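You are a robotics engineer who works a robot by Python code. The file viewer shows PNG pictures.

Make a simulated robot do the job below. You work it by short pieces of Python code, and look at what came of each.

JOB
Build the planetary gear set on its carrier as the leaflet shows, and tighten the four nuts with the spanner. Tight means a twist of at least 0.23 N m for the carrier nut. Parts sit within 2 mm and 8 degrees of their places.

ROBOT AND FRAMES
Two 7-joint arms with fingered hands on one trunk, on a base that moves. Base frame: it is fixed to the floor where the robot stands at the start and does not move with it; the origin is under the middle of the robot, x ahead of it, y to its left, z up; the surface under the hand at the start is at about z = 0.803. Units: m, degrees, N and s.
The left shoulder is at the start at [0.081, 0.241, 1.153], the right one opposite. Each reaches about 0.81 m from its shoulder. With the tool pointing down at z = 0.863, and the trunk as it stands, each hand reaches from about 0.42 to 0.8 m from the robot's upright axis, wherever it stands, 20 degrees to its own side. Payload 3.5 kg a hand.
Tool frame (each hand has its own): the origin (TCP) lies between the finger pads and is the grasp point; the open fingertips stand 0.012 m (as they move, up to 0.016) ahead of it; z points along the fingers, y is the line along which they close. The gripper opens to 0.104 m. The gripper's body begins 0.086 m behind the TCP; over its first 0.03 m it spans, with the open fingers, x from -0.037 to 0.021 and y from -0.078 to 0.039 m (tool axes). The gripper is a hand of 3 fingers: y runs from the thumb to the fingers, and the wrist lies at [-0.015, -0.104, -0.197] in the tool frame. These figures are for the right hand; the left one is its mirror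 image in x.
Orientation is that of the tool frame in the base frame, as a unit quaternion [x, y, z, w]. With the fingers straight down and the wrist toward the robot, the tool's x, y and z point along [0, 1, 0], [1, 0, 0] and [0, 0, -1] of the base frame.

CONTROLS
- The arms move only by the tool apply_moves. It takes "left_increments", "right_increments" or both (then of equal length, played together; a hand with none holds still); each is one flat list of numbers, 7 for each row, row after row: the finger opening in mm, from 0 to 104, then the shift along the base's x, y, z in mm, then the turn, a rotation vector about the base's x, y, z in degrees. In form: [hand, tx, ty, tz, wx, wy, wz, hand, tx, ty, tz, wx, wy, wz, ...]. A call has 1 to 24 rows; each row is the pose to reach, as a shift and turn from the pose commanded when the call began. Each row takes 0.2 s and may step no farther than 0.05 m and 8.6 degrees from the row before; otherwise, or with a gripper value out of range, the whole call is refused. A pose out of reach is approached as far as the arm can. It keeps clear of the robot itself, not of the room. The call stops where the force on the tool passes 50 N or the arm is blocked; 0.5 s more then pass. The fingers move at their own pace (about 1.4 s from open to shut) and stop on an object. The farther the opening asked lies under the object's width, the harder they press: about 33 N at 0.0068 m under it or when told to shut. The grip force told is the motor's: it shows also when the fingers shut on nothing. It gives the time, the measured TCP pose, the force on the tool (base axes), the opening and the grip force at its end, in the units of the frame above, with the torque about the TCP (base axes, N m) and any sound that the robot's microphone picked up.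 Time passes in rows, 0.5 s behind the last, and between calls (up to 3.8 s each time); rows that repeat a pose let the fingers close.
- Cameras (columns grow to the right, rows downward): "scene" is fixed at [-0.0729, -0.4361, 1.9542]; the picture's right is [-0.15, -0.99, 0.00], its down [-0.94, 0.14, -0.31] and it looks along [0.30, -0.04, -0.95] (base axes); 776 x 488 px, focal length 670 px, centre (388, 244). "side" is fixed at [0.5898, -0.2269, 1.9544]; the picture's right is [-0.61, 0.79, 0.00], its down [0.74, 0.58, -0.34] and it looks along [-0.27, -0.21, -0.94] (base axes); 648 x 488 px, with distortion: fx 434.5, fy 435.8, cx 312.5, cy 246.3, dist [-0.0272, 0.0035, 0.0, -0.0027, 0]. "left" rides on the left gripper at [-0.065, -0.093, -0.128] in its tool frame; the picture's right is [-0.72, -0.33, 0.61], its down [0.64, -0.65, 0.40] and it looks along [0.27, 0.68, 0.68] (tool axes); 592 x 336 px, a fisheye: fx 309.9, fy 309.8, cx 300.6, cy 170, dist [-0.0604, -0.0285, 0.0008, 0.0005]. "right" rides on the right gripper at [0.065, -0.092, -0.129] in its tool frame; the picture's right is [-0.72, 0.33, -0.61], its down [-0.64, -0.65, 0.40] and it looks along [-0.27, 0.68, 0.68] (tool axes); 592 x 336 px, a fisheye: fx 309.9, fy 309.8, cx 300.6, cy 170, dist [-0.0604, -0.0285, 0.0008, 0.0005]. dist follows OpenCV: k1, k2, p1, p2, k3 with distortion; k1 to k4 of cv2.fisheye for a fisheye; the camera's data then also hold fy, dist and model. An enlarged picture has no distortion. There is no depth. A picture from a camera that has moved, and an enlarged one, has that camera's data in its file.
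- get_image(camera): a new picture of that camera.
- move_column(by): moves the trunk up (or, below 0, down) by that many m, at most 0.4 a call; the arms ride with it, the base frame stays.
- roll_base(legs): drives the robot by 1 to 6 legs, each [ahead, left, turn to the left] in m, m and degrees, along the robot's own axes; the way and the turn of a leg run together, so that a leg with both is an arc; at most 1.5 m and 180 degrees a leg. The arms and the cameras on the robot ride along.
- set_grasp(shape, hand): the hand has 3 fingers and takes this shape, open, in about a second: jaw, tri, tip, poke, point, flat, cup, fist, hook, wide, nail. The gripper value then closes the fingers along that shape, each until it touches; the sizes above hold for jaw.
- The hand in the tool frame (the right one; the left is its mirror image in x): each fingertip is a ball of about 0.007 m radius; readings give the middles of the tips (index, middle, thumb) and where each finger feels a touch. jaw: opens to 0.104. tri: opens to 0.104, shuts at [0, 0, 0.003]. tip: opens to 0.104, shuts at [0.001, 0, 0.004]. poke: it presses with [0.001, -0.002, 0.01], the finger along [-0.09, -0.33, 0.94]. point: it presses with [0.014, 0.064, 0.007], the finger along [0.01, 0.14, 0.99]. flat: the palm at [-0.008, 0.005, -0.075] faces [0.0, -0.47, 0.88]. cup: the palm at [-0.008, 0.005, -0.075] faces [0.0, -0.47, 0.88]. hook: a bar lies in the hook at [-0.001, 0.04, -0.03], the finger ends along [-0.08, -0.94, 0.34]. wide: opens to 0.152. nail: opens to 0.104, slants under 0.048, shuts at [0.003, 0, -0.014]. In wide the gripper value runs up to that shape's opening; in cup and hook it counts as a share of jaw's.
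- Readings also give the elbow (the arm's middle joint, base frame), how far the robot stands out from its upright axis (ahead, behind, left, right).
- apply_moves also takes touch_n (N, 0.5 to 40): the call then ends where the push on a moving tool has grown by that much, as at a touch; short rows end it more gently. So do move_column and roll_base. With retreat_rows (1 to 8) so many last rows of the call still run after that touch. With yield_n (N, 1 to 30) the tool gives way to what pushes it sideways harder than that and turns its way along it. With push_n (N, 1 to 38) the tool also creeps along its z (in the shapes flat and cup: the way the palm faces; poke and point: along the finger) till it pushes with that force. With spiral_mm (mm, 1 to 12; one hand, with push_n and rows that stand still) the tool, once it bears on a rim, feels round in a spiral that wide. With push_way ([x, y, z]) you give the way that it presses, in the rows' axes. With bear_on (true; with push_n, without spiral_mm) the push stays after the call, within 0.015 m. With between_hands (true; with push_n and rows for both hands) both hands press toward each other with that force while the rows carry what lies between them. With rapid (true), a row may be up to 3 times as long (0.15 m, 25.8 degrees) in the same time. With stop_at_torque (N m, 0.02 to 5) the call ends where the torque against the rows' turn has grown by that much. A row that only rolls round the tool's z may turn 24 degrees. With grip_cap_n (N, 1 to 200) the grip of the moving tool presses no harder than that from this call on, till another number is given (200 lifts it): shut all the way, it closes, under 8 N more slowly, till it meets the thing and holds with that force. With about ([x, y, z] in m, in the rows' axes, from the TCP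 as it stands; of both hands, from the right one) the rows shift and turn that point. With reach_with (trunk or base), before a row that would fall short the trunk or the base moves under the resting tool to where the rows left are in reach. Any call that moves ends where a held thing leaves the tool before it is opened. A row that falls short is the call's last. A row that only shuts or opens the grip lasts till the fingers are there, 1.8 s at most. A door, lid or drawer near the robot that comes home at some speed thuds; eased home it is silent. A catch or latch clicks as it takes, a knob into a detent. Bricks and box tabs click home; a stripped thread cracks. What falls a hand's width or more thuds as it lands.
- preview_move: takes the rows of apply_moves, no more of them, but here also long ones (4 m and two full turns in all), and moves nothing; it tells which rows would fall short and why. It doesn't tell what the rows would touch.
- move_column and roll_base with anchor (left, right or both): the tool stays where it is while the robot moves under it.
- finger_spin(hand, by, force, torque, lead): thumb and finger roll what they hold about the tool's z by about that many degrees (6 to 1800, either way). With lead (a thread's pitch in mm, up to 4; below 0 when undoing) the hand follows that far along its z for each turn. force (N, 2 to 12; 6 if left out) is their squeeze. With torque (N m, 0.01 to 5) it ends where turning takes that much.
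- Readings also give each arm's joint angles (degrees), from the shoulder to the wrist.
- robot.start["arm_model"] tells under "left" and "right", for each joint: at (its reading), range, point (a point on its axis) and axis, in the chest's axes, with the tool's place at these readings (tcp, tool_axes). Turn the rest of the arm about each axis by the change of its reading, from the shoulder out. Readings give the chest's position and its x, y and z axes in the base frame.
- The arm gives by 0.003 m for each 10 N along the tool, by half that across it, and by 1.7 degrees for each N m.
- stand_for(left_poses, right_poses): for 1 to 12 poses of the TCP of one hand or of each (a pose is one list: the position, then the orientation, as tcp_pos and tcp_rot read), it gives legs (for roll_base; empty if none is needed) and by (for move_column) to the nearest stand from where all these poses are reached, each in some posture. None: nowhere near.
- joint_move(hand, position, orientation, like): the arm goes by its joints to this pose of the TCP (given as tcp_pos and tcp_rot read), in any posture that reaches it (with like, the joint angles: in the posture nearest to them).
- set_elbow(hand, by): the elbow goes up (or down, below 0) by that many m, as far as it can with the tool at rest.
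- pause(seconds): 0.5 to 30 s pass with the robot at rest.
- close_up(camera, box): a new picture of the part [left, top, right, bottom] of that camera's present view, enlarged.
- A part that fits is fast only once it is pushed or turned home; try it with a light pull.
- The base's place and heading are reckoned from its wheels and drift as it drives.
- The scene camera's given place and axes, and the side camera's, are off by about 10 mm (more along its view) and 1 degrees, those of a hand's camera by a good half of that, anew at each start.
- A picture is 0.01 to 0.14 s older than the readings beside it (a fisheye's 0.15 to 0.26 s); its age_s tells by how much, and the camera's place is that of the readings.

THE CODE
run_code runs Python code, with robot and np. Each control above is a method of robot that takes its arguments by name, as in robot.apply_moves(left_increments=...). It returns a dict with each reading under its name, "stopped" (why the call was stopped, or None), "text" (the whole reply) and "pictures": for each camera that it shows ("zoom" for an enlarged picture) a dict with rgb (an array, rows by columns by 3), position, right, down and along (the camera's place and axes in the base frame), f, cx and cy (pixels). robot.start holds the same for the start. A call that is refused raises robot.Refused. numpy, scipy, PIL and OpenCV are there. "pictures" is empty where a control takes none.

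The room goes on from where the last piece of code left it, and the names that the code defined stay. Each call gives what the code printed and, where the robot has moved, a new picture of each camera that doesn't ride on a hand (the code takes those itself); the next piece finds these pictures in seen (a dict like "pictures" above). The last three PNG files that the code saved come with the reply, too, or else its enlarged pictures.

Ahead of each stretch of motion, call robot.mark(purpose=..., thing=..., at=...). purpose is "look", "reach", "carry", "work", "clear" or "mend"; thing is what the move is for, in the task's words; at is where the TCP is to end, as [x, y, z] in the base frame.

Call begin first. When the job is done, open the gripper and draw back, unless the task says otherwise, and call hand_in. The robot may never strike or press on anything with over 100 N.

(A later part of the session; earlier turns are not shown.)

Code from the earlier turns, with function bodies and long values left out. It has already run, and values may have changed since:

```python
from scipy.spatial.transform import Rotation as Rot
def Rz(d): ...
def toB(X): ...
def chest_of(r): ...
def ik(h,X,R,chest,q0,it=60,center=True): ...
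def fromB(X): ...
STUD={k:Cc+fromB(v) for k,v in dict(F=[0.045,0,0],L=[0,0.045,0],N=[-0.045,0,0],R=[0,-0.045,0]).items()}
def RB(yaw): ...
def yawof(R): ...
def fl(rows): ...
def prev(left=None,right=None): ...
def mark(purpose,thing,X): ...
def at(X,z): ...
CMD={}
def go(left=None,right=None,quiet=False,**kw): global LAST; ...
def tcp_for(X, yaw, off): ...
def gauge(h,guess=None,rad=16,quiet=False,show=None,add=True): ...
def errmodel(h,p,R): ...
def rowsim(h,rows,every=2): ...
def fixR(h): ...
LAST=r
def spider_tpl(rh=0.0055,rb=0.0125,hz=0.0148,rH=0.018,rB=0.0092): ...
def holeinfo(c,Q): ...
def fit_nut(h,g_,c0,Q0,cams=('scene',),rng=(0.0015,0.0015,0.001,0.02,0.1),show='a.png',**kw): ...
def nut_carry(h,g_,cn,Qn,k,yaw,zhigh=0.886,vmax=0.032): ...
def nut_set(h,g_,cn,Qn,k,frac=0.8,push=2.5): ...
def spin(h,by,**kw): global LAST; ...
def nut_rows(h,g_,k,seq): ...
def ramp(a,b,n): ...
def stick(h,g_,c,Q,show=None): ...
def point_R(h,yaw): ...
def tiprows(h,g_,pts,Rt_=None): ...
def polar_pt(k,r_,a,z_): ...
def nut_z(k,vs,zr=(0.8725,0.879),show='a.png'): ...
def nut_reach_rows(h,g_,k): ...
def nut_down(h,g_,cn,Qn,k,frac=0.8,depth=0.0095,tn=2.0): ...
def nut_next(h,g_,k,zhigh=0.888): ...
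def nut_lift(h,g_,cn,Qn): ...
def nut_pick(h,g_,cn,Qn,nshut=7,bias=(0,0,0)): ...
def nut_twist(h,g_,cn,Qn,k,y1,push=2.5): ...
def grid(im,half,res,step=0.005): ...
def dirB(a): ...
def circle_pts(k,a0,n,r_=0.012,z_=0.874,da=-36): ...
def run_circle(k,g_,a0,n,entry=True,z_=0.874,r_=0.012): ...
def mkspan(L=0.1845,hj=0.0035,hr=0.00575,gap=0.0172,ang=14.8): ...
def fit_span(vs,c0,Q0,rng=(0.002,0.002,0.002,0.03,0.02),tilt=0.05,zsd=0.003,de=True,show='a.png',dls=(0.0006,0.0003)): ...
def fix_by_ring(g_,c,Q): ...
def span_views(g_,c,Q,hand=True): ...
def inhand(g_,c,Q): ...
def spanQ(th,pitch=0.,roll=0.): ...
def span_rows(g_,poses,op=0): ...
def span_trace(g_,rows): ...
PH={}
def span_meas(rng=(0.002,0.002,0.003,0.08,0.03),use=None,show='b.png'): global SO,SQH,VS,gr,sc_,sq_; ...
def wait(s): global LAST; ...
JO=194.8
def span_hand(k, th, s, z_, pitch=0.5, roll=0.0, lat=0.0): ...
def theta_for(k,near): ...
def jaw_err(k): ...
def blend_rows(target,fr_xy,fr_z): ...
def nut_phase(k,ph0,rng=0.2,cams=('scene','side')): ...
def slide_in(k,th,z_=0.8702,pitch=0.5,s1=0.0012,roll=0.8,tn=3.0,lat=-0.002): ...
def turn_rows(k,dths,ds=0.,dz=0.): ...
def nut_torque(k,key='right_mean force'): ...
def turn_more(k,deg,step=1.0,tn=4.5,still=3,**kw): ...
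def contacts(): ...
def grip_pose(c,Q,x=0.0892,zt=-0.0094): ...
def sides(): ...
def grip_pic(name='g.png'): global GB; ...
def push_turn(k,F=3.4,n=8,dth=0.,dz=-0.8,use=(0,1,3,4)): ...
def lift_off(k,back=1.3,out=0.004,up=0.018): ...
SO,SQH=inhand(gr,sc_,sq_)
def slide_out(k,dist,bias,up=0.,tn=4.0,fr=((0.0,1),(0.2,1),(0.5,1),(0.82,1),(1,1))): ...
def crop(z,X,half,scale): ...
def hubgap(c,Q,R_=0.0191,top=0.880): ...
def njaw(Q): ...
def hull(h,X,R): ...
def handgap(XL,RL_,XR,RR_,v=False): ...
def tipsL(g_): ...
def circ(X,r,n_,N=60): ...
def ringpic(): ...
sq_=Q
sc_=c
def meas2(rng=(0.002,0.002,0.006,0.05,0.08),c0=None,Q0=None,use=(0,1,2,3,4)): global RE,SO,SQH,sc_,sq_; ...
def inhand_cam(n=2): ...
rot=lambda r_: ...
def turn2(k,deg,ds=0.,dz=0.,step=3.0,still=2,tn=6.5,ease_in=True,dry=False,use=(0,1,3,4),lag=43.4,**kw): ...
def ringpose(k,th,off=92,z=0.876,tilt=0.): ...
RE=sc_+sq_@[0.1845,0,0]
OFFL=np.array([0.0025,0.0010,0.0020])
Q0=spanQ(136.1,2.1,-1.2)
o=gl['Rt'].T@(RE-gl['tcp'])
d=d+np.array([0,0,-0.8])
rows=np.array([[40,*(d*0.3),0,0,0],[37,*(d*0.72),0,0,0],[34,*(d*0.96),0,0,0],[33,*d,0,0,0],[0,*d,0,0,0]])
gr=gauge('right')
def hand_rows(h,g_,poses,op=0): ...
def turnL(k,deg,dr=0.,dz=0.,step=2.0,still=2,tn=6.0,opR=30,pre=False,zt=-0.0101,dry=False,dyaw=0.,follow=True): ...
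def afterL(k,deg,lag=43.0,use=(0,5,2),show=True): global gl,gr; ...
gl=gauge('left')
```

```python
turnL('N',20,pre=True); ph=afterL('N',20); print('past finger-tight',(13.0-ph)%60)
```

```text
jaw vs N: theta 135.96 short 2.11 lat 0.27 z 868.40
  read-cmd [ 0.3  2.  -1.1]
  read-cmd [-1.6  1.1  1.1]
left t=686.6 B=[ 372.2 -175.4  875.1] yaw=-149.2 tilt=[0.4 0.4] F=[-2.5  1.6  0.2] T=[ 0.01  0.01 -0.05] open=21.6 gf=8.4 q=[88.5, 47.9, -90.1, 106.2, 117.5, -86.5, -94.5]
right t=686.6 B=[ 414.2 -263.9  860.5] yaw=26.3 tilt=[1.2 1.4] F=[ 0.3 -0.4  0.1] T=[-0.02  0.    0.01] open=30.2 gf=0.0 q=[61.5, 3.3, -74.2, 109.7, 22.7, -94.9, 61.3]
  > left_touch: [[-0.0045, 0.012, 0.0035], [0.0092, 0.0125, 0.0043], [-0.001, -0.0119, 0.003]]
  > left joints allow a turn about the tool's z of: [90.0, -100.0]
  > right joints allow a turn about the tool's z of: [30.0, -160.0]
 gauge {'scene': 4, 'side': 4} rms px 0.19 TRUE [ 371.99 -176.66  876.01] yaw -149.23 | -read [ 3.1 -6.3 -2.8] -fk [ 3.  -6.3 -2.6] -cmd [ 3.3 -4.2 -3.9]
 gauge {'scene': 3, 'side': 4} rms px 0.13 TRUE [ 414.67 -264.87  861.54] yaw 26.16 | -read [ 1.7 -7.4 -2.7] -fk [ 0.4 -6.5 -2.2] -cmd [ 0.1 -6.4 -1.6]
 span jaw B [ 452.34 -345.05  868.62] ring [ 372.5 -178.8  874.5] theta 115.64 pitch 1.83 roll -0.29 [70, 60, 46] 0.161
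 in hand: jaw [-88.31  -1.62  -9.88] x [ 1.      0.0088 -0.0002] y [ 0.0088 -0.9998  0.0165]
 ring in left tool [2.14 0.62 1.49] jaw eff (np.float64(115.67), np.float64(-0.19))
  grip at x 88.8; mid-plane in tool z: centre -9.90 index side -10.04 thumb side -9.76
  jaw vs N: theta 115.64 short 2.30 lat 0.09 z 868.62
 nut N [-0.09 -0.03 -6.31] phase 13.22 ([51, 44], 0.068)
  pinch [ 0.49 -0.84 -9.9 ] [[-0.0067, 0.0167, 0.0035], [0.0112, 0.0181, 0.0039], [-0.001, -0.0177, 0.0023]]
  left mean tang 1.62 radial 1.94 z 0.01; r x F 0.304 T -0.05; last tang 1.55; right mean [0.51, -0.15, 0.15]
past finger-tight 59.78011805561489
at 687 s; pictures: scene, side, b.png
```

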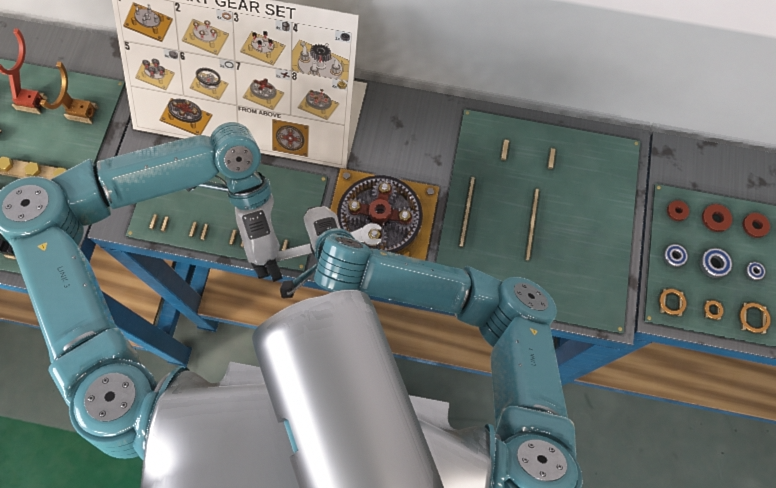

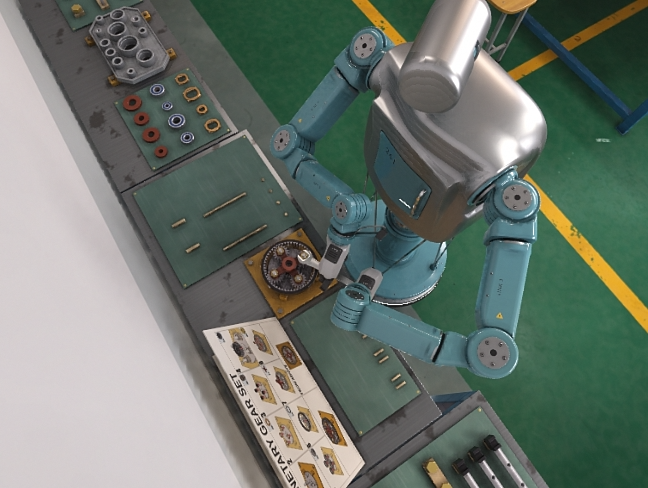

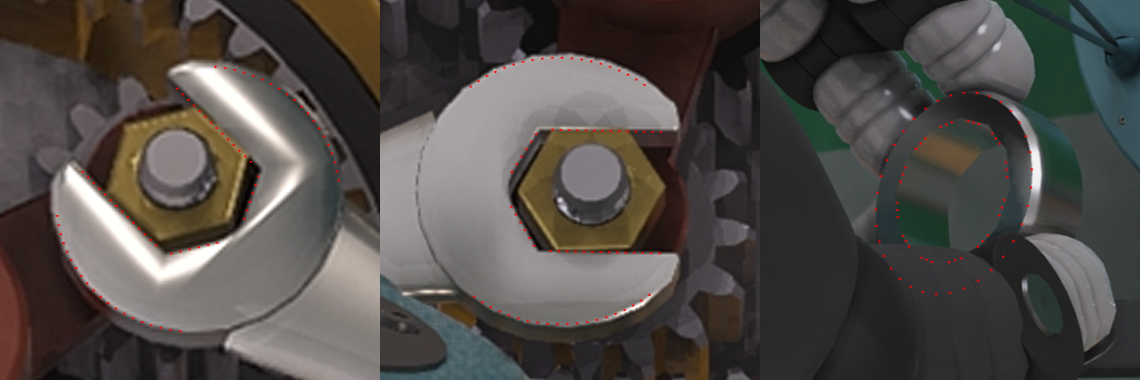

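```python
turnL('N',16,dr=0.0006,still=4); ph=afterL('N',16); print('past finger-tight',60+(13.0-ph)%60)
```

```text
jaw vs N: theta 115.64 short 2.30 lat 0.09 z 868.62
  read-cmd [-0.8  1.2  0.8]
  read-cmd [-0.2 -0.7  2.2]
left t=689.9 B=[ 421.1 -160.5  877.4] yaw=-165.4 tilt=[0.  0.3] F=[-2.1  1.6 -0.7] T=[-0.03  0.01 -0.02] open=21.7 gf=8.1 q=[89.6, 39.1, -89.8, 90.1, 115.7, -99.7, -113.8]
right t=689.9 B=[ 440.1 -258.4  861.6] yaw=9.5 tilt=[1.5 0.7] F=[-0.8  0.2  0.9] T=[ 0.01 -0.01  0.01] open=30.2 gf=0.0 q=[63.8, -2.4, -75.7, 101.2, 18.7, -101.0, 74.8]
  > left_touch: [[-0.0057, 0.0125, 0.0028], [0.0092, 0.0134, 0.004], [-0.001, -0.0118, 0.0027]]
  > left joints allow a turn about the tool's z of: [80.0, -170.0]
  > right joints allow a turn about the tool's z of: [60.0, -160.0]
 gauge {'scene': 4, 'side': 4} rms px 0.21 TRUE [ 420.94 -161.25  876.08] yaw -165.36 | -read [ 2.7 -6.7 -4.5] -fk [ 2.8 -6.2 -3.8] -cmd [ 1.9 -5.5 -3.7]
 gauge {'scene': 4, 'side': 4} rms px 0.13 TRUE [ 439.5  -256.92  860.81] yaw 9.48 | -read [ 0.4 -5.1 -4.4] -fk [ 1.1 -6.2 -3.8] -cmd [ 0.2 -5.7 -2.2]
 span jaw B [ 453.08 -344.94  869.19] ring [ 420.6 -163.4  874.3] theta 100.13 pitch 1.59 roll -0.52 [65, 53, 47] 0.163
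 in hand: jaw [-88.74  -1.16 -11.14] x [ 0.9999 -0.0116  0.0034] y [-0.0116 -0.9998  0.0159]
 ring in left tool [1.99 0.82 1.77] jaw eff (np.float64(100.15), np.float64(0.1))
  grip at x 89.3; mid-plane in tool z: centre -10.83 index side -10.97 thumb side -10.70
  jaw vs N: theta 100.13 short 2.42 lat 0.19 z 869.19
 nut N [-0.04 -0.   -6.3 ] phase -1.69 ([48, 50], 0.098)
  pinch [  0.05  -2.19 -10.83] [[-0.0067, 0.0167, 0.0035], [0.0112, 0.0181, 0.0039], [-0.001, -0.0177, 0.0023]]
  left mean tang 2.09 radial 2.40 z -0.23; r x F 0.393 T -0.02; last tang 1.75; right mean [0.14, 0.09, 0.1]
past finger-tight 74.6897723124018
at 690 s; pictures: scene, side, b.png
```

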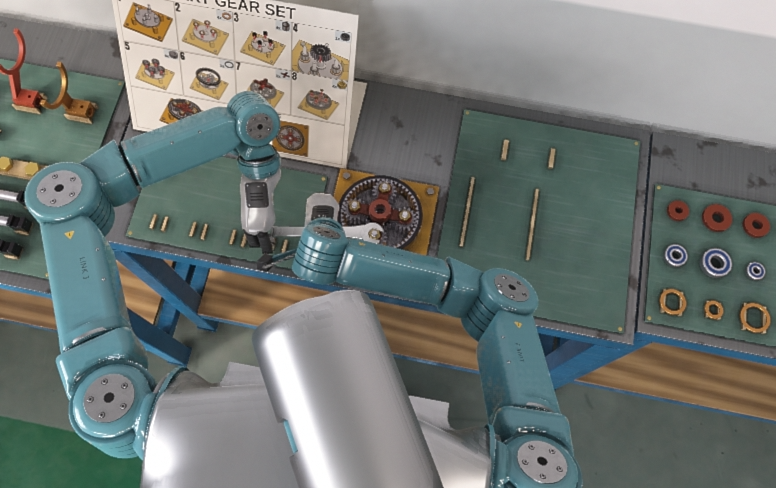

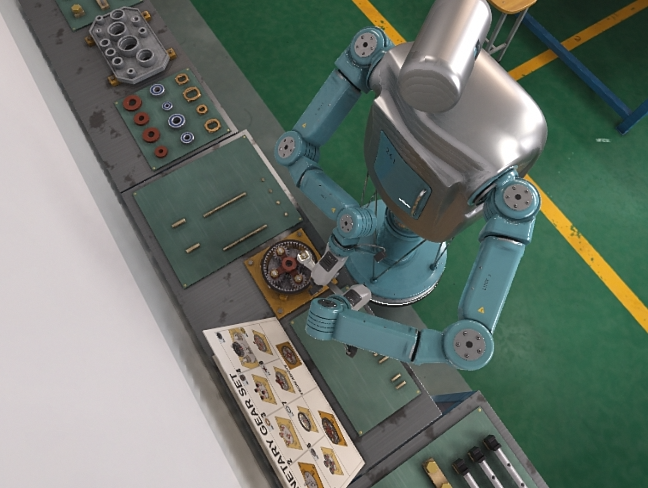

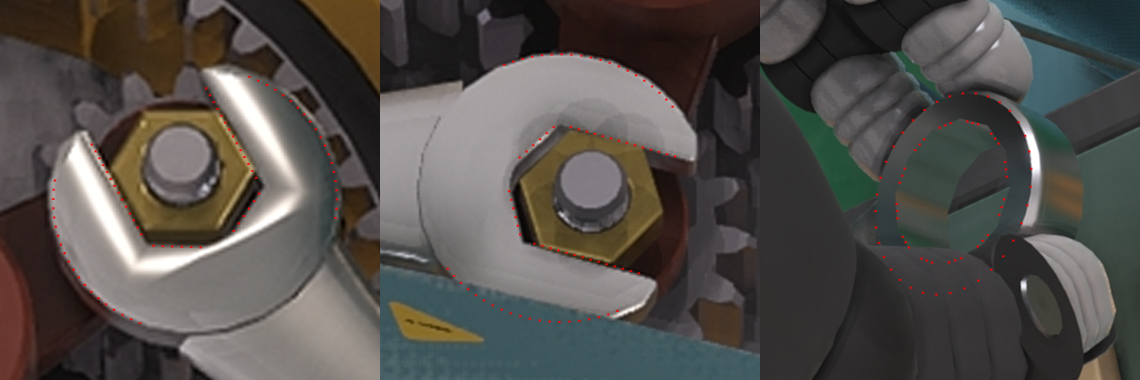

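```python
ch=chest_of(LAST)
def ikpath(h,poses,q=None,start=None,every=3,center=True):
    q=np.array(LAST[h+'_joint angles']) if q is None else q
    p0,R0_=CMD[h] if start is None else start; X,R_=poses[0]; y0=yawof(R0_); y1=yawof(R_)
    if h=='left' and y1>60: y1-=360
    if h=='right' and y1<-90: y1+=360
    for f in np.linspace(0,1,16): q=ik(h,p0+(X-p0)*f,RB(y0+(y1-y0)*f),ch,q,it=12,center=center)[0]
    for i,(X,R_) in enumerate(poses):
        q,e,m,j,el=ik(h,X,R_,ch,q,it=14,center=center)
        if i%every==0 or i==len(poses)-1: print('    yaw',round(yawof(R_)),np.round(toB(X),2),np.round(q).astype(int),round(e,4),'marg',round(m),j,np.round(toB(el),2))
    return q
for off in(-90,-75):
    print('F2 left',off); ikpath('left',[ringpose('F',th,off) for th in np.linspace(5,-60,13)])
print('F2 right'); ikpath('right',[(at(STUD['F'],0.861)+0.091*dirB(th),RB(th+90)) for th in np.linspace(5,-60,13)],every=6)
print('F1 right'); ikpath('right',[(at(STUD['F'],0.875)+0.091*dirB(th),RB(th-90)) for th in np.linspace(125,60,14)],every=2)
print('F1 left'); ikpath('left',[ringpose('F',th,100,0.90) for th in np.linspace(110,65,10)],every=1)
for Xb in([0.50,-0.56,0.80],[0.56,-0.50,0.80]):
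    print('mat',Xb); X=fromB(np.array(Xb)); ikpath('right',[(X,RB(y)) for y in np.linspace(0,-60,7)],every=2); ikpath('right',[(X,RB(y)) for y in np.linspace(90,170,9)],every=2)
```

```text
F2 left -90
    yaw -85 [ 0.73 -0.33  0.88] [ 89   1 -82  22 117 -71 -74] 0.1156 marg 20 4 [ 0.38 -0.14  1.1 ]
    yaw -101 [ 0.73 -0.38  0.88] [ 89  -3 -80  22 117 -76 -80] 0.1545 marg 20 2 [ 0.38 -0.16  1.1 ]
    yaw -118 [ 0.71 -0.43  0.88] [ 89  -7 -80  22 117 -82 -87] 0.1859 marg 16 2 [ 0.37 -0.18  1.11]
    yaw -134 [ 0.68 -0.48  0.88] [ 90 -12 -80  22 117 -88 -95] 0.2029 marg 11 2 [ 0.37 -0.2   1.11]
    yaw -150 [ 0.64 -0.51  0.88] [  91  -16  -81   22  116  -94 -103] 0.2062 marg 7 2 [ 0.36 -0.23  1.11]
F2 left -75
    yaw -70 [ 0.73 -0.33  0.88] [ 88   1 -82  25 111 -61 -58] 0.0858 marg 23 4 [ 0.38 -0.14  1.1 ]
    yaw -86 [ 0.73 -0.38  0.88] [ 87  -2 -80  25 112 -67 -67] 0.1247 marg 21 2 [ 0.37 -0.16  1.1 ]
    yaw -102 [ 0.71 -0.43  0.88] [ 87  -6 -78  25 112 -73 -76] 0.1525 marg 17 2 [ 0.37 -0.18  1.1 ]
    yaw -119 [ 0.68 -0.48  0.88] [ 88 -10 -78  25 113 -79 -84] 0.168 marg 13 2 [ 0.37 -0.2   1.1 ]
    yaw -135 [ 0.64 -0.51  0.88] [ 88 -15 -78  25 112 -86 -93] 0.1713 marg 8 2 [ 0.36 -0.22  1.1 ]
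F2 right
    yaw 95 [ 0.63 -0.34  0.86] [ 85  -3 -70  26 101 -72 -74] 0.0222 marg 20 2 [ 0.38 -0.55  1.09]
    yaw 62 [ 0.62 -0.39  0.86] [ 113  -23  -70    2   98  -79 -118] 0.6217 marg 0 2 [ 0.34 -0.45  1.23]
    yaw 30 [ 0.59 -0.43  0.86] [ 149  -23  -55    2  112  -81 -172] 1.2274 marg 0 2 [ 0.25 -0.46  1.37]
F1 right
    yaw 35 [ 0.49 -0.27  0.88] [ 84  10 -88  99  44 -70  59] 0.0 marg 33 2 [ 0.38 -0.62  1.07]
    yaw 25 [ 0.5  -0.26  0.88] [ 84   6 -88  94  41 -75  68] 0.0 marg 29 2 [ 0.38 -0.6   1.08]
    yaw 15 [ 0.52 -0.26  0.88] [ 85   2 -89  88  40 -80  75] 0.0 marg 25 2 [ 0.38 -0.58  1.08]
    yaw 5 [ 0.53 -0.26  0.88] [ 86  -2 -89  81  39 -83  82] 0.0 marg 21 2 [ 0.38 -0.56  1.08]
    yaw -5 [ 0.55 -0.26  0.88] [ 87  -7 -90  74  40 -86  88] 0.0 marg 16 2 [ 0.38 -0.53  1.09]
    yaw -15 [ 0.57 -0.26  0.88] [ 88 -11 -90  64  42 -88  94] 0.0 marg 12 2 [ 0.37 -0.51  1.09]
    yaw -25 [ 0.58 -0.26  0.88] [ 88 -16 -91  54  43 -90  98] 0.0 marg 7 2 [ 0.36 -0.49  1.1 ]
    yaw -30 [ 0.59 -0.27  0.88] [ 89 -18 -91  48  44 -91  99] 0.0 marg 5 2 [ 0.36 -0.47  1.1 ]
F1 left
    yaw -150 [ 0.48 -0.17  0.9 ] [  95   33  -94   73  123  -96 -110] 0.0 marg 19 6 [0.35 0.02 1.13]
    yaw -155 [ 0.49 -0.17  0.9 ] [  96   29  -95   66  122 -101 -118] 0.0 marg 14 6 [0.36 0.   1.13]
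    yaw -160 [ 0.51 -0.16  0.9 ] [  96   24  -96   57  121 -105 -126] 0.0 marg 10 6 [ 0.36 -0.02  1.13]
    yaw -165 [ 0.53 -0.16  0.9 ] [  97   18  -98   47  119 -109 -135] 0.0 marg 6 6 [ 0.37 -0.05  1.14]
    yaw -170 [ 0.54 -0.16  0.9 ] [  97   11 -100   33  117 -113 -146] 0.0 marg 2 6 [ 0.38 -0.09  1.13]
    yaw -175 [ 0.56 -0.16  0.9 ] [  95   -4 -103    3  111 -115 -167] 0.0415 marg 0 6 [ 0.38 -0.16  1.12]
    yaw -180 [ 0.57 -0.16  0.9 ] [  96   -5 -103    3  109 -115 -171] 0.0412 marg 0 6 [ 0.38 -0.17  1.13]
    yaw 175 [ 0.59 -0.17  0.9 ] [  96   -6 -103    3  107 -115 -172] 0.0579 marg 0 6 [ 0.38 -0.18  1.13]
    yaw 170 [ 0.61 -0.17  0.9 ] [  97   -7 -104    3  106 -115 -172] 0.0851 marg 0 6 [ 0.38 -0.18  1.13]
    yaw 165 [ 0.62 -0.18  0.9 ] [  97   -8 -104    3  105 -115 -172] 0.1155 marg 0 6 [ 0.38 -0.19  1.14]
mat [0.5, -0.56, 0.8]
    yaw 0 [ 0.5  -0.56  0.8 ] [ 69  52 -85 118  27 -70  77] 0.0 marg 26 4 [ 0.27 -0.82  1.05]
    yaw -20 [ 0.5  -0.56  0.8 ] [ 67  46 -83 117  25 -88  94] 0.0 marg 27 4 [ 0.29 -0.79  1.03]
    yaw -40 [ 0.5  -0.56  0.8 ] [  67   38  -82  112   28 -102  111] 0.0 marg 13 6 [ 0.31 -0.76  1.02]
    yaw -60 [ 0.5  -0.56  0.8 ] [  71   32  -85  105   36 -111  129] 0.0 marg 4 6 [ 0.33 -0.73  1.03]
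    yaw 90 [ 0.5  -0.56  0.8 ] [ 72  50 -78  87 106 -59 -64] 0.0 marg 56 6 [ 0.28 -0.81  1.06]
    yaw 110 [ 0.5  -0.56  0.8 ] [ 73  43 -77  77 110 -74 -85] 0.0 marg 41 6 [ 0.31 -0.78  1.05]
    yaw 130 [ 0.5  -0.56  0.8 ] [  76   36  -79   67  110  -87 -103] 0.0 marg 28 6 [ 0.33 -0.75  1.06]
    yaw 150 [ 0.5  -0.56  0.8 ] [  80   29  -85   59  110  -96 -120] 0.0 marg 19 6 [ 0.35 -0.72  1.06]
    yaw 170 [ 0.5  -0.56  0.8 ] [  84   23  -92   54  108 -102 -137] 0.0 marg 13 6 [ 0.37 -0.69  1.07]
mat [0.56, -0.5, 0.8]
    yaw 0 [ 0.56 -0.5   0.8 ] [ 72  37 -84 102  31 -71  74] 0.0 marg 42 4 [ 0.32 -0.76  1.04]
    yaw -20 [ 0.56 -0.5   0.8 ] [ 71  31 -83  99  28 -86  91] 0.0 marg 29 6 [ 0.33 -0.73  1.03]
    yaw -40 [ 0.56 -0.5   0.8 ] [ 72  24 -83  93  29 -99 107] 0.0 marg 16 6 [ 0.35 -0.69  1.02]
    yaw -60 [ 0.56 -0.5   0.8 ] [  75   17  -84   83   36 -107  123] 0.0 marg 8 6 [ 0.36 -0.66  1.03]
    yaw 90 [ 0.56 -0.5   0.8 ] [ 74  33 -76  69 104 -63 -66] 0.0 marg 52 6 [ 0.33 -0.74  1.05]
    yaw 110 [ 0.56 -0.5   0.8 ] [ 76  25 -75  53 108 -78 -89] 0.0 marg 37 6 [ 0.36 -0.7   1.05]
    yaw 130 [ 0.56 -0.5   0.8 ] [  80   13  -77   32  107  -92 -113] 0.0 marg 23 6 [ 0.37 -0.64  1.06]
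    yaw 150 [ 0.56 -0.5   0.8 ] [  84   -4  -81    2  102 -105 -143] 0.0144 marg 0 4 [ 0.38 -0.55  1.08]
    yaw 170 [ 0.56 -0.5   0.8 ] [  85   -7  -85    2   96 -110 -158] 0.0283 marg 0 4 [ 0.37 -0.53  1.08]
at 690 s; pictures: none, as the robot has not moved
```

```python
PH['N']=-1.69
meas2(rng=(0.001,0.001,0.001,0.01,0.03),use=(0,5,1,2))
turnL('N',-3.3,dr=0.0009,step=1.2,still=2,opR=21,zt=-0.0102); ph=afterL('N',-3.3,lag=44.8,use=(0,5,1,2))
```

```text
span jaw B [ 453.18 -345.1   868.75] ring [ 420.4 -163.6  874.1] theta 100.24 pitch 1.66 roll -2.17 [63, 60, 48, 35] 0.118
 in hand: jaw [-88.93  -1.09 -10.7 ] x [ 0.9999 -0.0136  0.0021] y [-0.0137 -0.9989  0.0447]
 ring in left tool [2.15 1.13 1.97] jaw eff (np.float64(100.21), np.float64(1.67))
  grip at x 89.4; mid-plane in tool z: centre -10.51 index side -10.89 thumb side -10.13
  jaw vs N: theta 100.24 short 2.26 lat 0.30 z 868.75
  read-cmd [-0.8  1.4  0.9]
  read-cmd [ 0.5 -0.1  1.1]
left t=691.2 B=[ 410.2 -161.8  877.1] yaw=-161.7 tilt=[ 0.2 -0.1] F=[ 0.2 -0.2  0.9] T=[ 0.    0.02 -0.03] open=20.3 gf=8.2 q=[90.6, 41.5, -91.3, 94.0, 117.2, -96.2, -109.9]
right t=691.2 B=[ 434.6 -259.5  860.8] yaw=13.6 tilt=[1.4 0.7] F=[-0.1  0.4  0.2] T=[ 0.04 -0.03 -0.01] open=20.1 gf=0.2 q=[67.0, 0.1, -78.8, 103.7, 22.8, -97.9, 75.4]
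  > left_touch: [[-0.004, 0.0119, 0.0035], [0.0106, 0.013, 0.0037], [-0.0016, -0.0119, 0.0031]]
  > left joints allow a turn about the tool's z of: [90.0, -170.0]
  > right joints allow a turn about the tool's z of: [70.0, -160.0]
 gauge {'scene': 4, 'side': 4} rms px 0.2 TRUE [ 410.45 -162.07  876.83] yaw -161.8 | -read [ 3.1 -6.3 -3.9] -fk [ 3.1 -5.6 -4.2] -cmd [ 2.3 -4.9 -3. ]
 gauge {'scene': 4, 'side': 4} rms px 0.13 TRUE [ 434.22 -259.83  860.68] yaw 13.65 | -read [ 0.6 -6.7 -3.7] -fk [ 0.9 -6.6 -4. ] -cmd [ 1.1 -6.9 -2.6]
 span jaw B [ 453.1  -344.43  868.69] ring [ 410.4 -165.   874.4] theta 103.37 pitch 1.78 roll -2.73 [62, 57, 45, 37] 0.138
 in hand: jaw [-86.38  -1.65 -10.57] x [ 1.      0.0046 -0.0014] y [ 0.0046 -0.9986  0.0535]
 ring in left tool [2.81 0.94 2.39] jaw eff (np.float64(103.31), np.float64(2.19))
  grip at x 86.9; mid-plane in tool z: centre -10.70 index side -11.15 thumb side -10.24
  jaw vs N: theta 103.37 short 2.91 lat 0.34 z 868.69
 nut N [-0.03  0.   -6.24] phase -1.11 ([48, 47], 0.074)
  pinch [  2.41  -1.25 -10.7 ] [[-0.0073, 0.0172, 0.0046], [0.0112, 0.0181, 0.0039], [-0.001, -0.0177, 0.0023]]
  left mean tang 0.45 radial -0.10 z 0.29; r x F 0.084 T -0.03; last tang -0.12; right mean [0.39, -0.04, -0.27]
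at 691 s; pictures: scene, side, b.png
```

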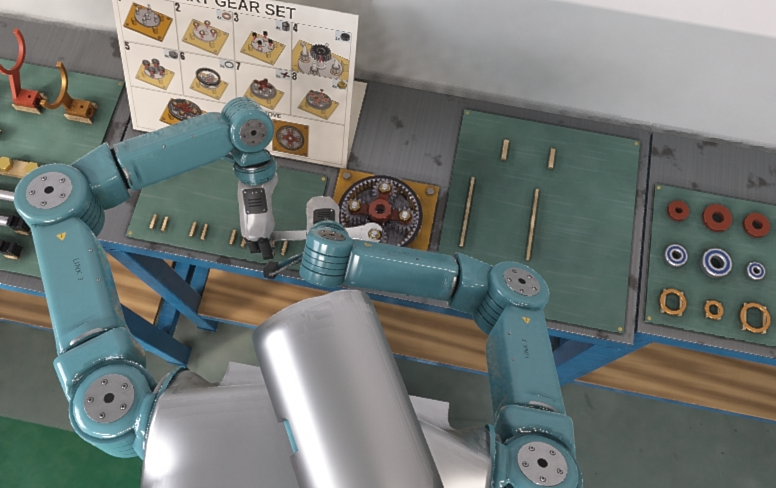

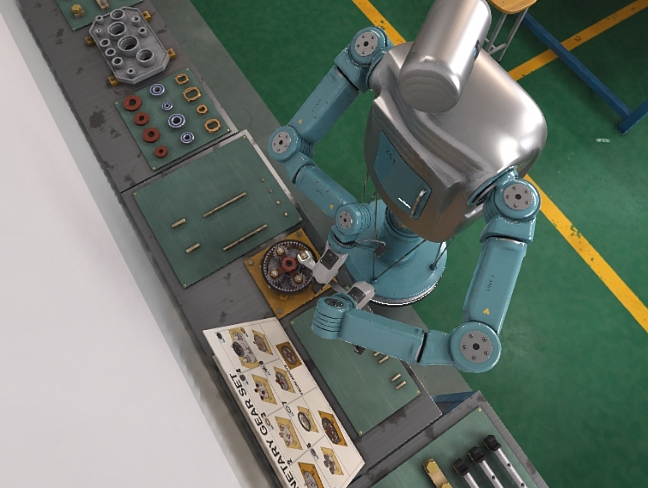

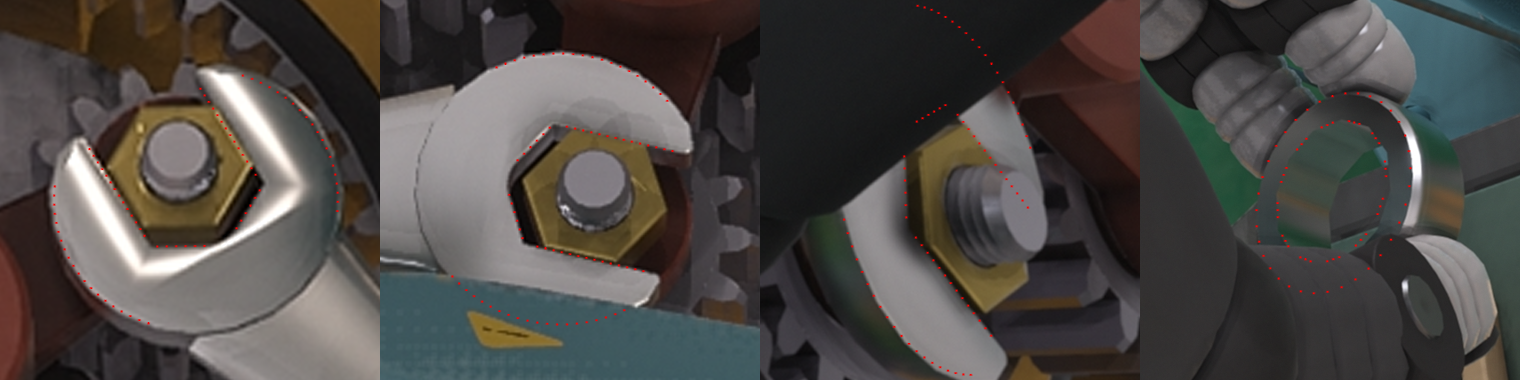

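```python
def repinch(dtool,roll=0.,cap=10):
    w=-np.array(gr['Rt'][:,0])*roll   # index side up by roll
    assert roll==0 or (Rot.from_rotvec(np.radians(w)).apply(gr['Rt'][:,1])-gr['Rt'][:,1])[2]*roll>0
    m=gr['Rt']@np.array([0.0005,-0.0012,-0.010]); d=gr['Rt']@np.array(dtool,float)+1e3*(m-Rot.from_rotvec(np.radians(w)).apply(m))
    rows=np.array([[19,*(d*0.8),*(w*0.8)],[18,*d,*w],[0,*d,*w]])
    mark('reach','spanner',gr['tcp']+d/1e3); go(right=rows,grip_cap_n=cap); contacts()
repinch([2.2,0,-0.8],roll=2.3)
gr=gauge('right'); meas2(rng=(0.001,0.001,0.002,0.02,0.04),use=(0,5,2)); jaw_err('N'); grip_pic()
```

```text
read-cmd [-1.2 -1.4  1.1]
right t=693.1 B=[ 432.8 -258.6  861.6] yaw=13.8 tilt=[ 2.  -1.3] F=[-1.1  0.2  1.1] T=[ 0.01  0.03 -0.02] open=11.8 gf=8.6 q=[66.9, 0.1, -79.8, 104.6, 20.6, -97.9, 76.4]
  > left_touch: [[-0.0031, 0.0119, 0.0036], [0.0098, 0.0131, 0.0045], [-0.0009, -0.0127, 0.0023]]
  > right_touch: [[-0.0001, 0.0083, -0.0088], -, [-0.0001, -0.0107, -0.008]]
  > right joints allow a turn about the tool's z of: [70.0, -160.0]
  tips [[2.8, 13.6, -13.2], [1.1, -14.9, -15.2]] touch [[-0.1, 8.3, -8.8], None, [-0.1, -10.7, -8.0]]
 gauge {'scene': 4, 'side': 4} rms px 0.19 TRUE [ 434.02 -257.44  861.73] yaw 13.61 | -read [ 2.2 -5.3 -3.6] -fk [ 0.6 -5.9 -4.2] -cmd [ 1.  -6.7 -2.5]
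 span jaw B [ 453.46 -344.09  867.75] ring [ 410.7 -164.7  874.8] theta 103.41 pitch 2.18 roll -5.30 [54, 76, 38] 0.105
 in hand: jaw [-88.57  -1.29  -8.76] x [ 1.      0.0048 -0.0074] y [ 0.0052 -0.9982  0.0604]
 ring in left tool [2.63 0.59 2.06] jaw eff (np.float64(103.19), np.float64(4.58))
  grip at x 89.1; mid-plane in tool z: centre -9.42 index side -9.94 thumb side -8.91
  jaw vs N: theta 103.41 short 3.26 lat 0.69 z 867.75
at 693 s; pictures: scene, side, b.png, g.png
```

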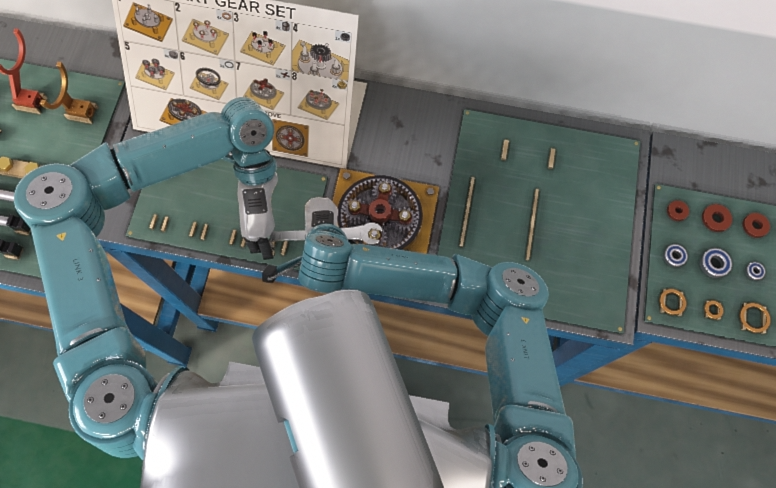

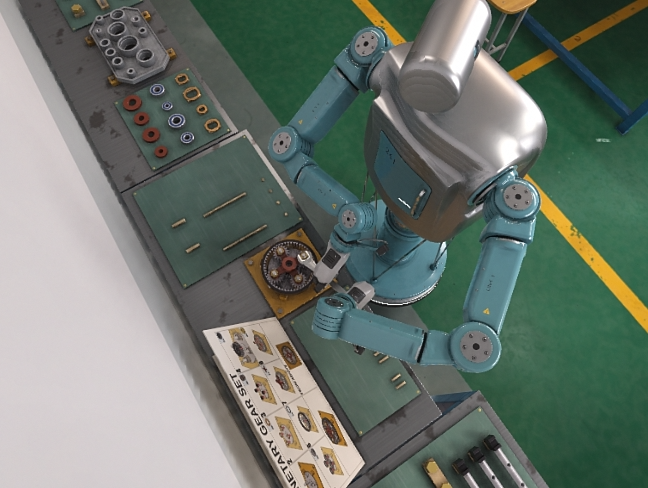

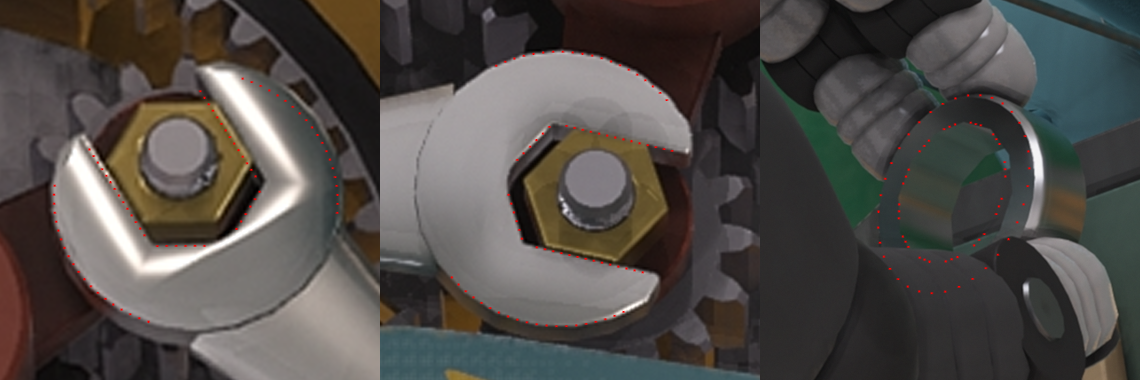

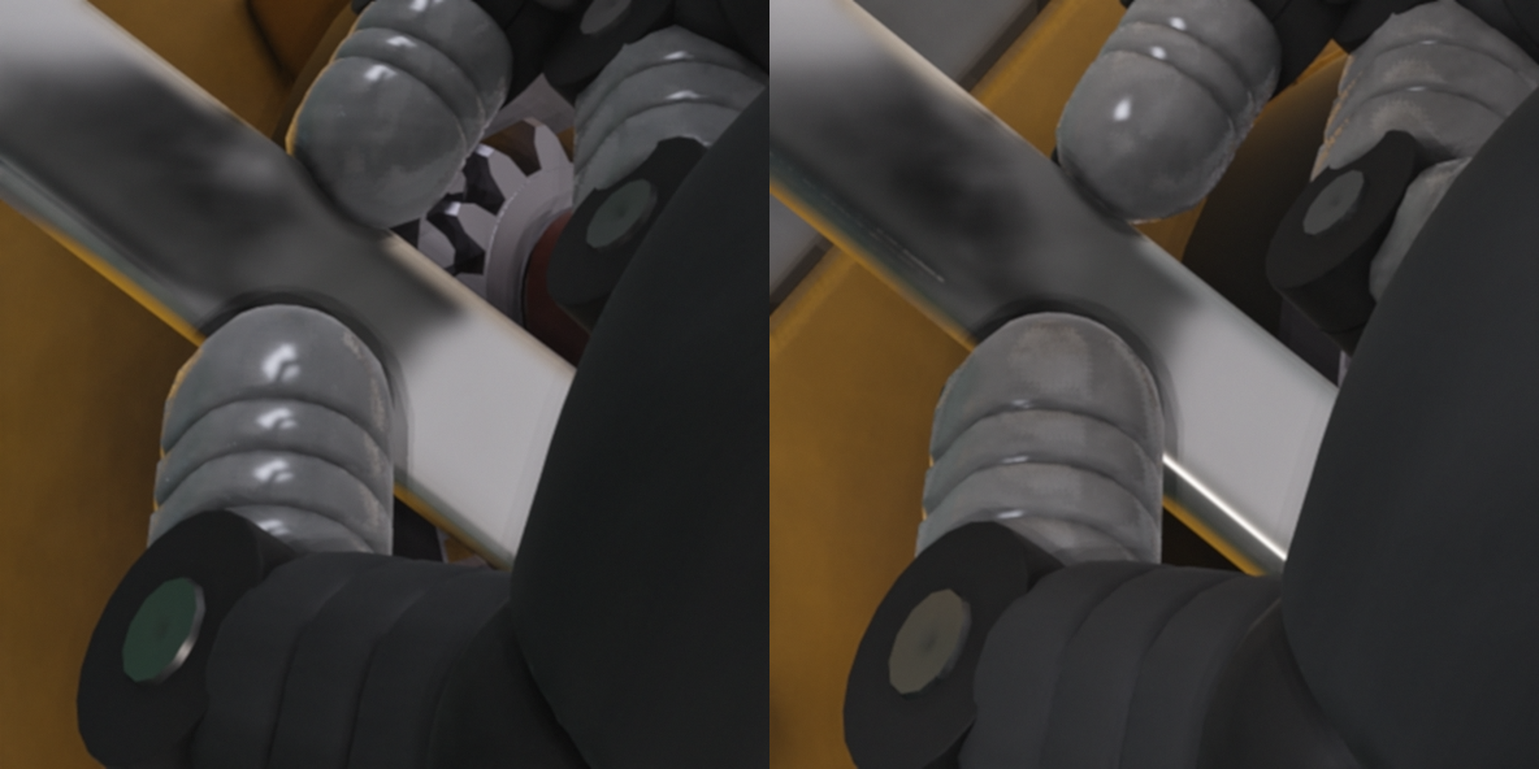

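```python
th,_,_=jaw_err('N'); b_=-dirB(103.3-JO)
path=[(1.5,0.2),(5,1.0),(9.5,2.5),(14,5),(18,8),(21.5,11.5),(23.5,14.5),(24,15.5)]
rows=np.array([[0,*(b_*a+[0,0,z_]),0,0,0] for a,z_ in path])
mark('clear','nut',gr['tcp']+rows[-1,1:4]/1e3); go(left=rows,right=rows,touch_n=4.5); contacts(); print(LAST['left_fingertips'])
if LAST['stopped']: fixR('right'); fixR('left')
g0=gr; gr=gauge('right'); gl=gauge('left'); c0=sc_+gr['tcp']-g0['tcp']
meas2(rng=(0.003,0.003,0.004,0.03,0.04),c0=c0,Q0=spanQ(th,2.0,-1.5),use=(0,5,1,2)); jaw_err('N'); grip_pic(); nut_phase('N',-1.5,0.12); PH['L']=nut_phase('L',PH['L'],0.15)
```

```text
jaw vs N: theta 103.41 short 3.26 lat 0.69 z 867.75
  read-cmd [-0.4  2.5 -0.2]
  read-cmd [1.6 1.1 0.5]
left t=695.2 B=[ 411.3 -136.7  891.4] yaw=-161.7 tilt=[0.3 0. ] F=[-0.5  1.1 -0.3] T=[ 0.07 -0.01 -0.05] open=20.2 gf=7.8 q=[91.8, 44.9, -90.5, 94.4, 118.0, -99.0, -111.8]
right t=695.2 B=[ 436.2 -232.   876.5] yaw=13.8 tilt=[ 1.9 -1.3] F=[ 0.5 -1.3 -1.3] T=[-0.01  0.03  0.08] open=11.2 gf=10.1 q=[77.4, -3.8, -86.5, 99.6, 29.8, -94.3, 84.5]
  > left_touch: [[-0.005, 0.0119, 0.004], [0.0099, 0.013, 0.0037], [-0.001, -0.0131, 0.0025]]
  > right_touch: [[-0.0017, 0.0085, -0.0082], -, [0.0005, -0.01, -0.0082]]
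  > left joints allow a turn about the tool's z of: [90.0, -150.0]
  > right joints allow a turn about the tool's z of: [50.0, -150.0]
  tips [[2.8, 13.6, -13.2], [2.3, -15.1, -13.4]] touch [[-1.7, 8.5, -8.2], None, [0.5, -10.0, -8.2]]
[[-0.0057, 0.0172, 0.0041], [0.0112, 0.0181, 0.0039], [-0.001, -0.0177, 0.0023]]
 gauge {'scene': 4, 'side': 4} rms px 0.19 TRUE [ 436.4  -232.32  876.6 ] yaw 13.59 | -read [ 1.2 -6.7 -3.6] -fk [ 1.1 -5.4 -2.9] -cmd [ 2.7 -5.6 -3.1]
 gauge {'scene': 4, 'side': 4} rms px 0.19 TRUE [ 411.38 -137.94  891.75] yaw -161.77 | -read [ 3.1 -7.3 -3.3] -fk [ 3.4 -5.4 -3.5] -cmd [ 2.6 -4.8 -3.5]
 span jaw B [ 456.87 -319.22  881.12] ring [ 411.5 -140.6  889.3] theta 104.25 pitch 2.53 roll -2.98 [61, 59, 50, 38] 0.11
 in hand: jaw [-89.11  -0.39  -7.13] x [ 0.9998 -0.01   -0.0153] y [-0.0097 -0.9998  0.0199]
 ring in left tool [2.55 0.7  2.49] jaw eff (np.float64(104.15), np.float64(2.23))
  grip at x 89.6; mid-plane in tool z: centre -8.50 index side -8.67 thumb side -8.34
  jaw vs N: theta 104.25 short 28.15 lat 3.91 z 881.12
 nut N [-0.04  0.05 -5.94] phase -1.24 ([40, 54], 0.084)
 nut L [-0.17 -0.02 -5.9 ] phase -8.31 ([54, 51], 0.058)
at 695 s; pictures: scene, side, b.png, g.png
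```

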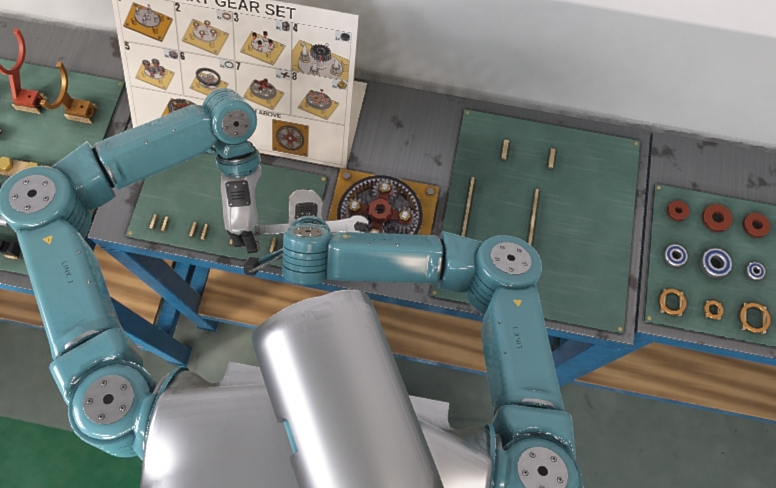

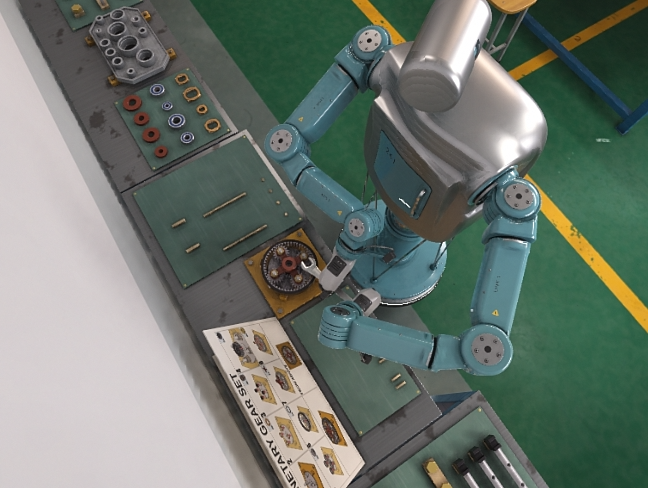

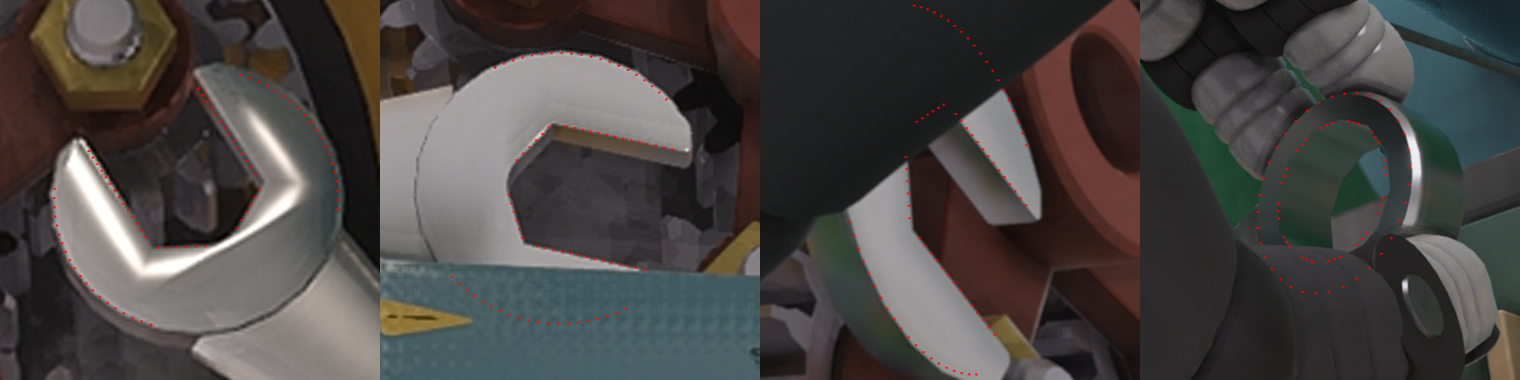

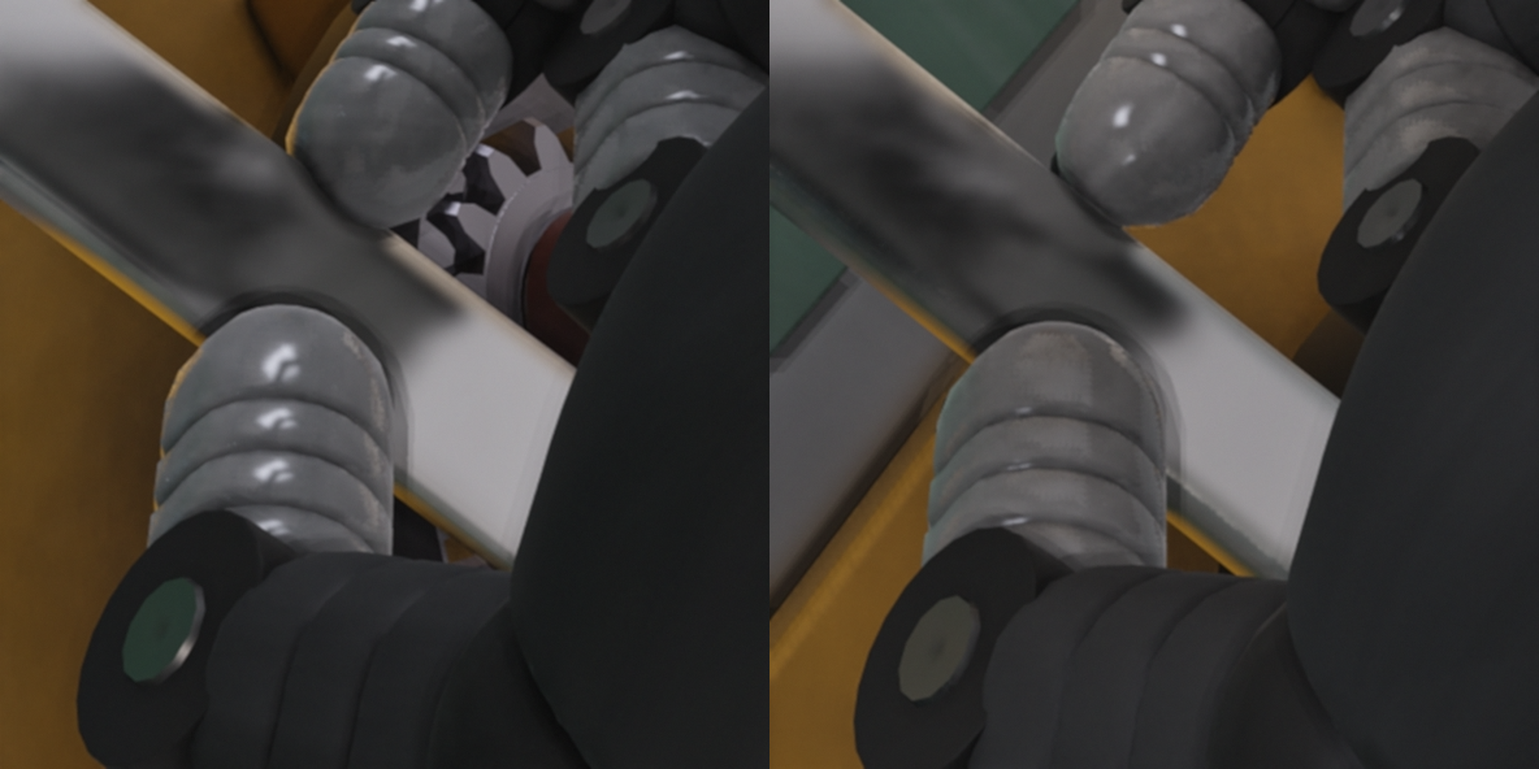

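```python
thL=theta_for('L',157); print(thL)
Qtrue=spanQ(104.25,2.5,-1.0); SQH=gr['Rt'].T@Qtrue; sq_=Qtrue
def carry_plan(k,th,s,z_,pitch,fr,hoverz=0.028,smid=0.038,lat=-0.0015,zfr=None,off=95,hover=True):
    Xn,Rn=span_hand(k,th,s,z_,pitch=pitch,roll=0.3,lat=lat); cN=Xn+Rn@SO; Qn=Rn@SQH
    rv=Rot.from_matrix(Qn@sq_.T).as_rotvec(); e0=toB(sc_-STUD[k]); e1=toB(cN-STUD[k])
    r0,r1=np.hypot(*e0[:2]),np.hypot(*e1[:2]); b0,b1=np.degrees(np.arctan2(e0[1],e0[0]))%360,np.degrees(np.arctan2(e1[1],e1[0]))%360
    pr=[];pl=[]
    for i,f in enumerate(fr):
        a=min(1,f/0.85); a=a*a*(3-2*a)*0.5+a*0.5; r_=np.interp(f,[0,0.7,1],[r0,smid,r1])
        c=at(STUD[k],sc_[2]+(cN[2]-sc_[2])*(f**2 if zfr is None else zfr[i]))+r_*dirB(b0+(b1-b0)*a); Q=Rot.from_rotvec(rv*a).as_matrix()@sq_; Rt_=Q@SQH.T
        pr.append((c-Rt_@SO,Rt_))
        E_=c+Q@[0.1845,0,0]; ex=toB(Q[:,0]); t_=np.degrees(np.arctan2(ex[1],ex[0])); RLn=RB(t_+off-360)
        Eend=at(STUD[k],z_)+Qn@[0.1865,0,0]; E_=E_+(Eend-(cN+Qn@[0.1845,0,0]))*f**2
        pl.append((tcp_for(E_,RLn,OFFL)+[0,0,hoverz*min(1,(i+1)/2.5)],RLn))
    return pr,pl
fr=[0.01,0.05,0.14,0.26,0.39,0.52,0.65,0.77,0.88,0.96,1]
pr,pl=carry_plan('L',thL,0.025,0.8712,2.0,fr)
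R_=np.vstack([np.zeros((1,7)),span_rows(gr,pr)]); L=np.vstack([[44,0,0,0,0,0,0],hand_rows('left',gl,pl,44)])
span_trace(gr,R_[1:]); print(np.round(L[:4])); rowsim('left',L,4); rowsim('right',R_,4); print([handgap(*a,*b) for a,b in zip(pl,pr)]); print(robot.preview_move(left_increments=fl(L),right_increments=fl(R_))['text'])
print(np.round(np.linalg.norm(np.diff(L[:,4:],axis=0),axis=1),1))
```

```text
156.48704691256177
  tcp [ 436. -232.  877.] jaw [ 457. -319.  881.] ring [ 410. -141.  889.]
  tcp [ 434. -231.  877.] jaw [ 457. -318.  881.] ring [ 406. -140.  889.]
  tcp [ 427. -230.  876.] jaw [ 456. -314.  881.] ring [ 392. -141.  889.]
  tcp [ 415. -228.  876.] jaw [ 456. -308.  880.] ring [ 369. -145.  888.]
  tcp [ 403. -228.  875.] jaw [ 457. -300.  880.] ring [ 344. -154.  887.]
  tcp [ 394. -231.  873.] jaw [ 459. -293.  878.] ring [ 323. -168.  885.]
  tcp [ 388. -236.  872.] jaw [ 462. -287.  877.] ring [ 308. -185.  883.]
  tcp [ 388. -243.  870.] jaw [ 467. -284.  876.] ring [ 302. -202.  882.]
  tcp [ 391. -248.  868.] jaw [ 472. -285.  874.] ring [ 303. -212.  880.]
  tcp [ 394. -250.  867.] jaw [ 475. -287.  873.] ring [ 306. -214.  879.]
  tcp [ 395. -251.  866.] jaw [ 476. -288.  872.] ring [ 307. -214.  878.]
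[[ 44.   0.   0.   0.   0.   0.   0.]
 [ 44.  -1.   0.  11.  -0.   0.   1.]
 [ 44.  -5.   2.  22.  -0.   0.   3.]
 [ 44. -19.   6.  27.  -0.   0.   7.]]
   [  92   45  -90   94  118  -99 -112] [0.31 0.07 1.12] 0.0
   [ 93  55 -89 109 122 -90 -95] [0.27 0.11 1.13] 0.0
   [ 92  63 -91 133 110 -60 -50] [0.24 0.14 1.13] 0.0
   [ 92  59 -91 131 107 -58 -45] [0.25 0.13 1.13] 0.0
   [ 77  -4 -86 100  30 -94  85] [ 0.36 -0.55  1.04] 0.0
   [ 78   0 -88 105  32 -87  76] [ 0.37 -0.57  1.04] 0.0
   [ 82  10 -90 110  48 -63  43] [ 0.38 -0.62  1.06] 0.0
   [ 82  12 -90 109  51 -59  38] [ 0.38 -0.63  1.06] 0.0
[22, 20, 19, 20, 20, 19, 17, 14, 12, 12, 11]
every row is in reach
left fingertips at the last pose, as now bent (base frame): [[0.212, -0.328, 0.908], [0.224, -0.339, 0.908], [0.237, -0.303, 0.909]]
right fingertips at the last pose, as now bent (base frame): [[0.293, -0.352, 0.884], [0.29, -0.373, 0.928], [0.274, -0.373, 0.884]]
[1.3 1.5 4.4 7.6 9.6 9.9 9.1 6.7 3.1 0.  0. ]
at 695 s; pictures: scene, side
```

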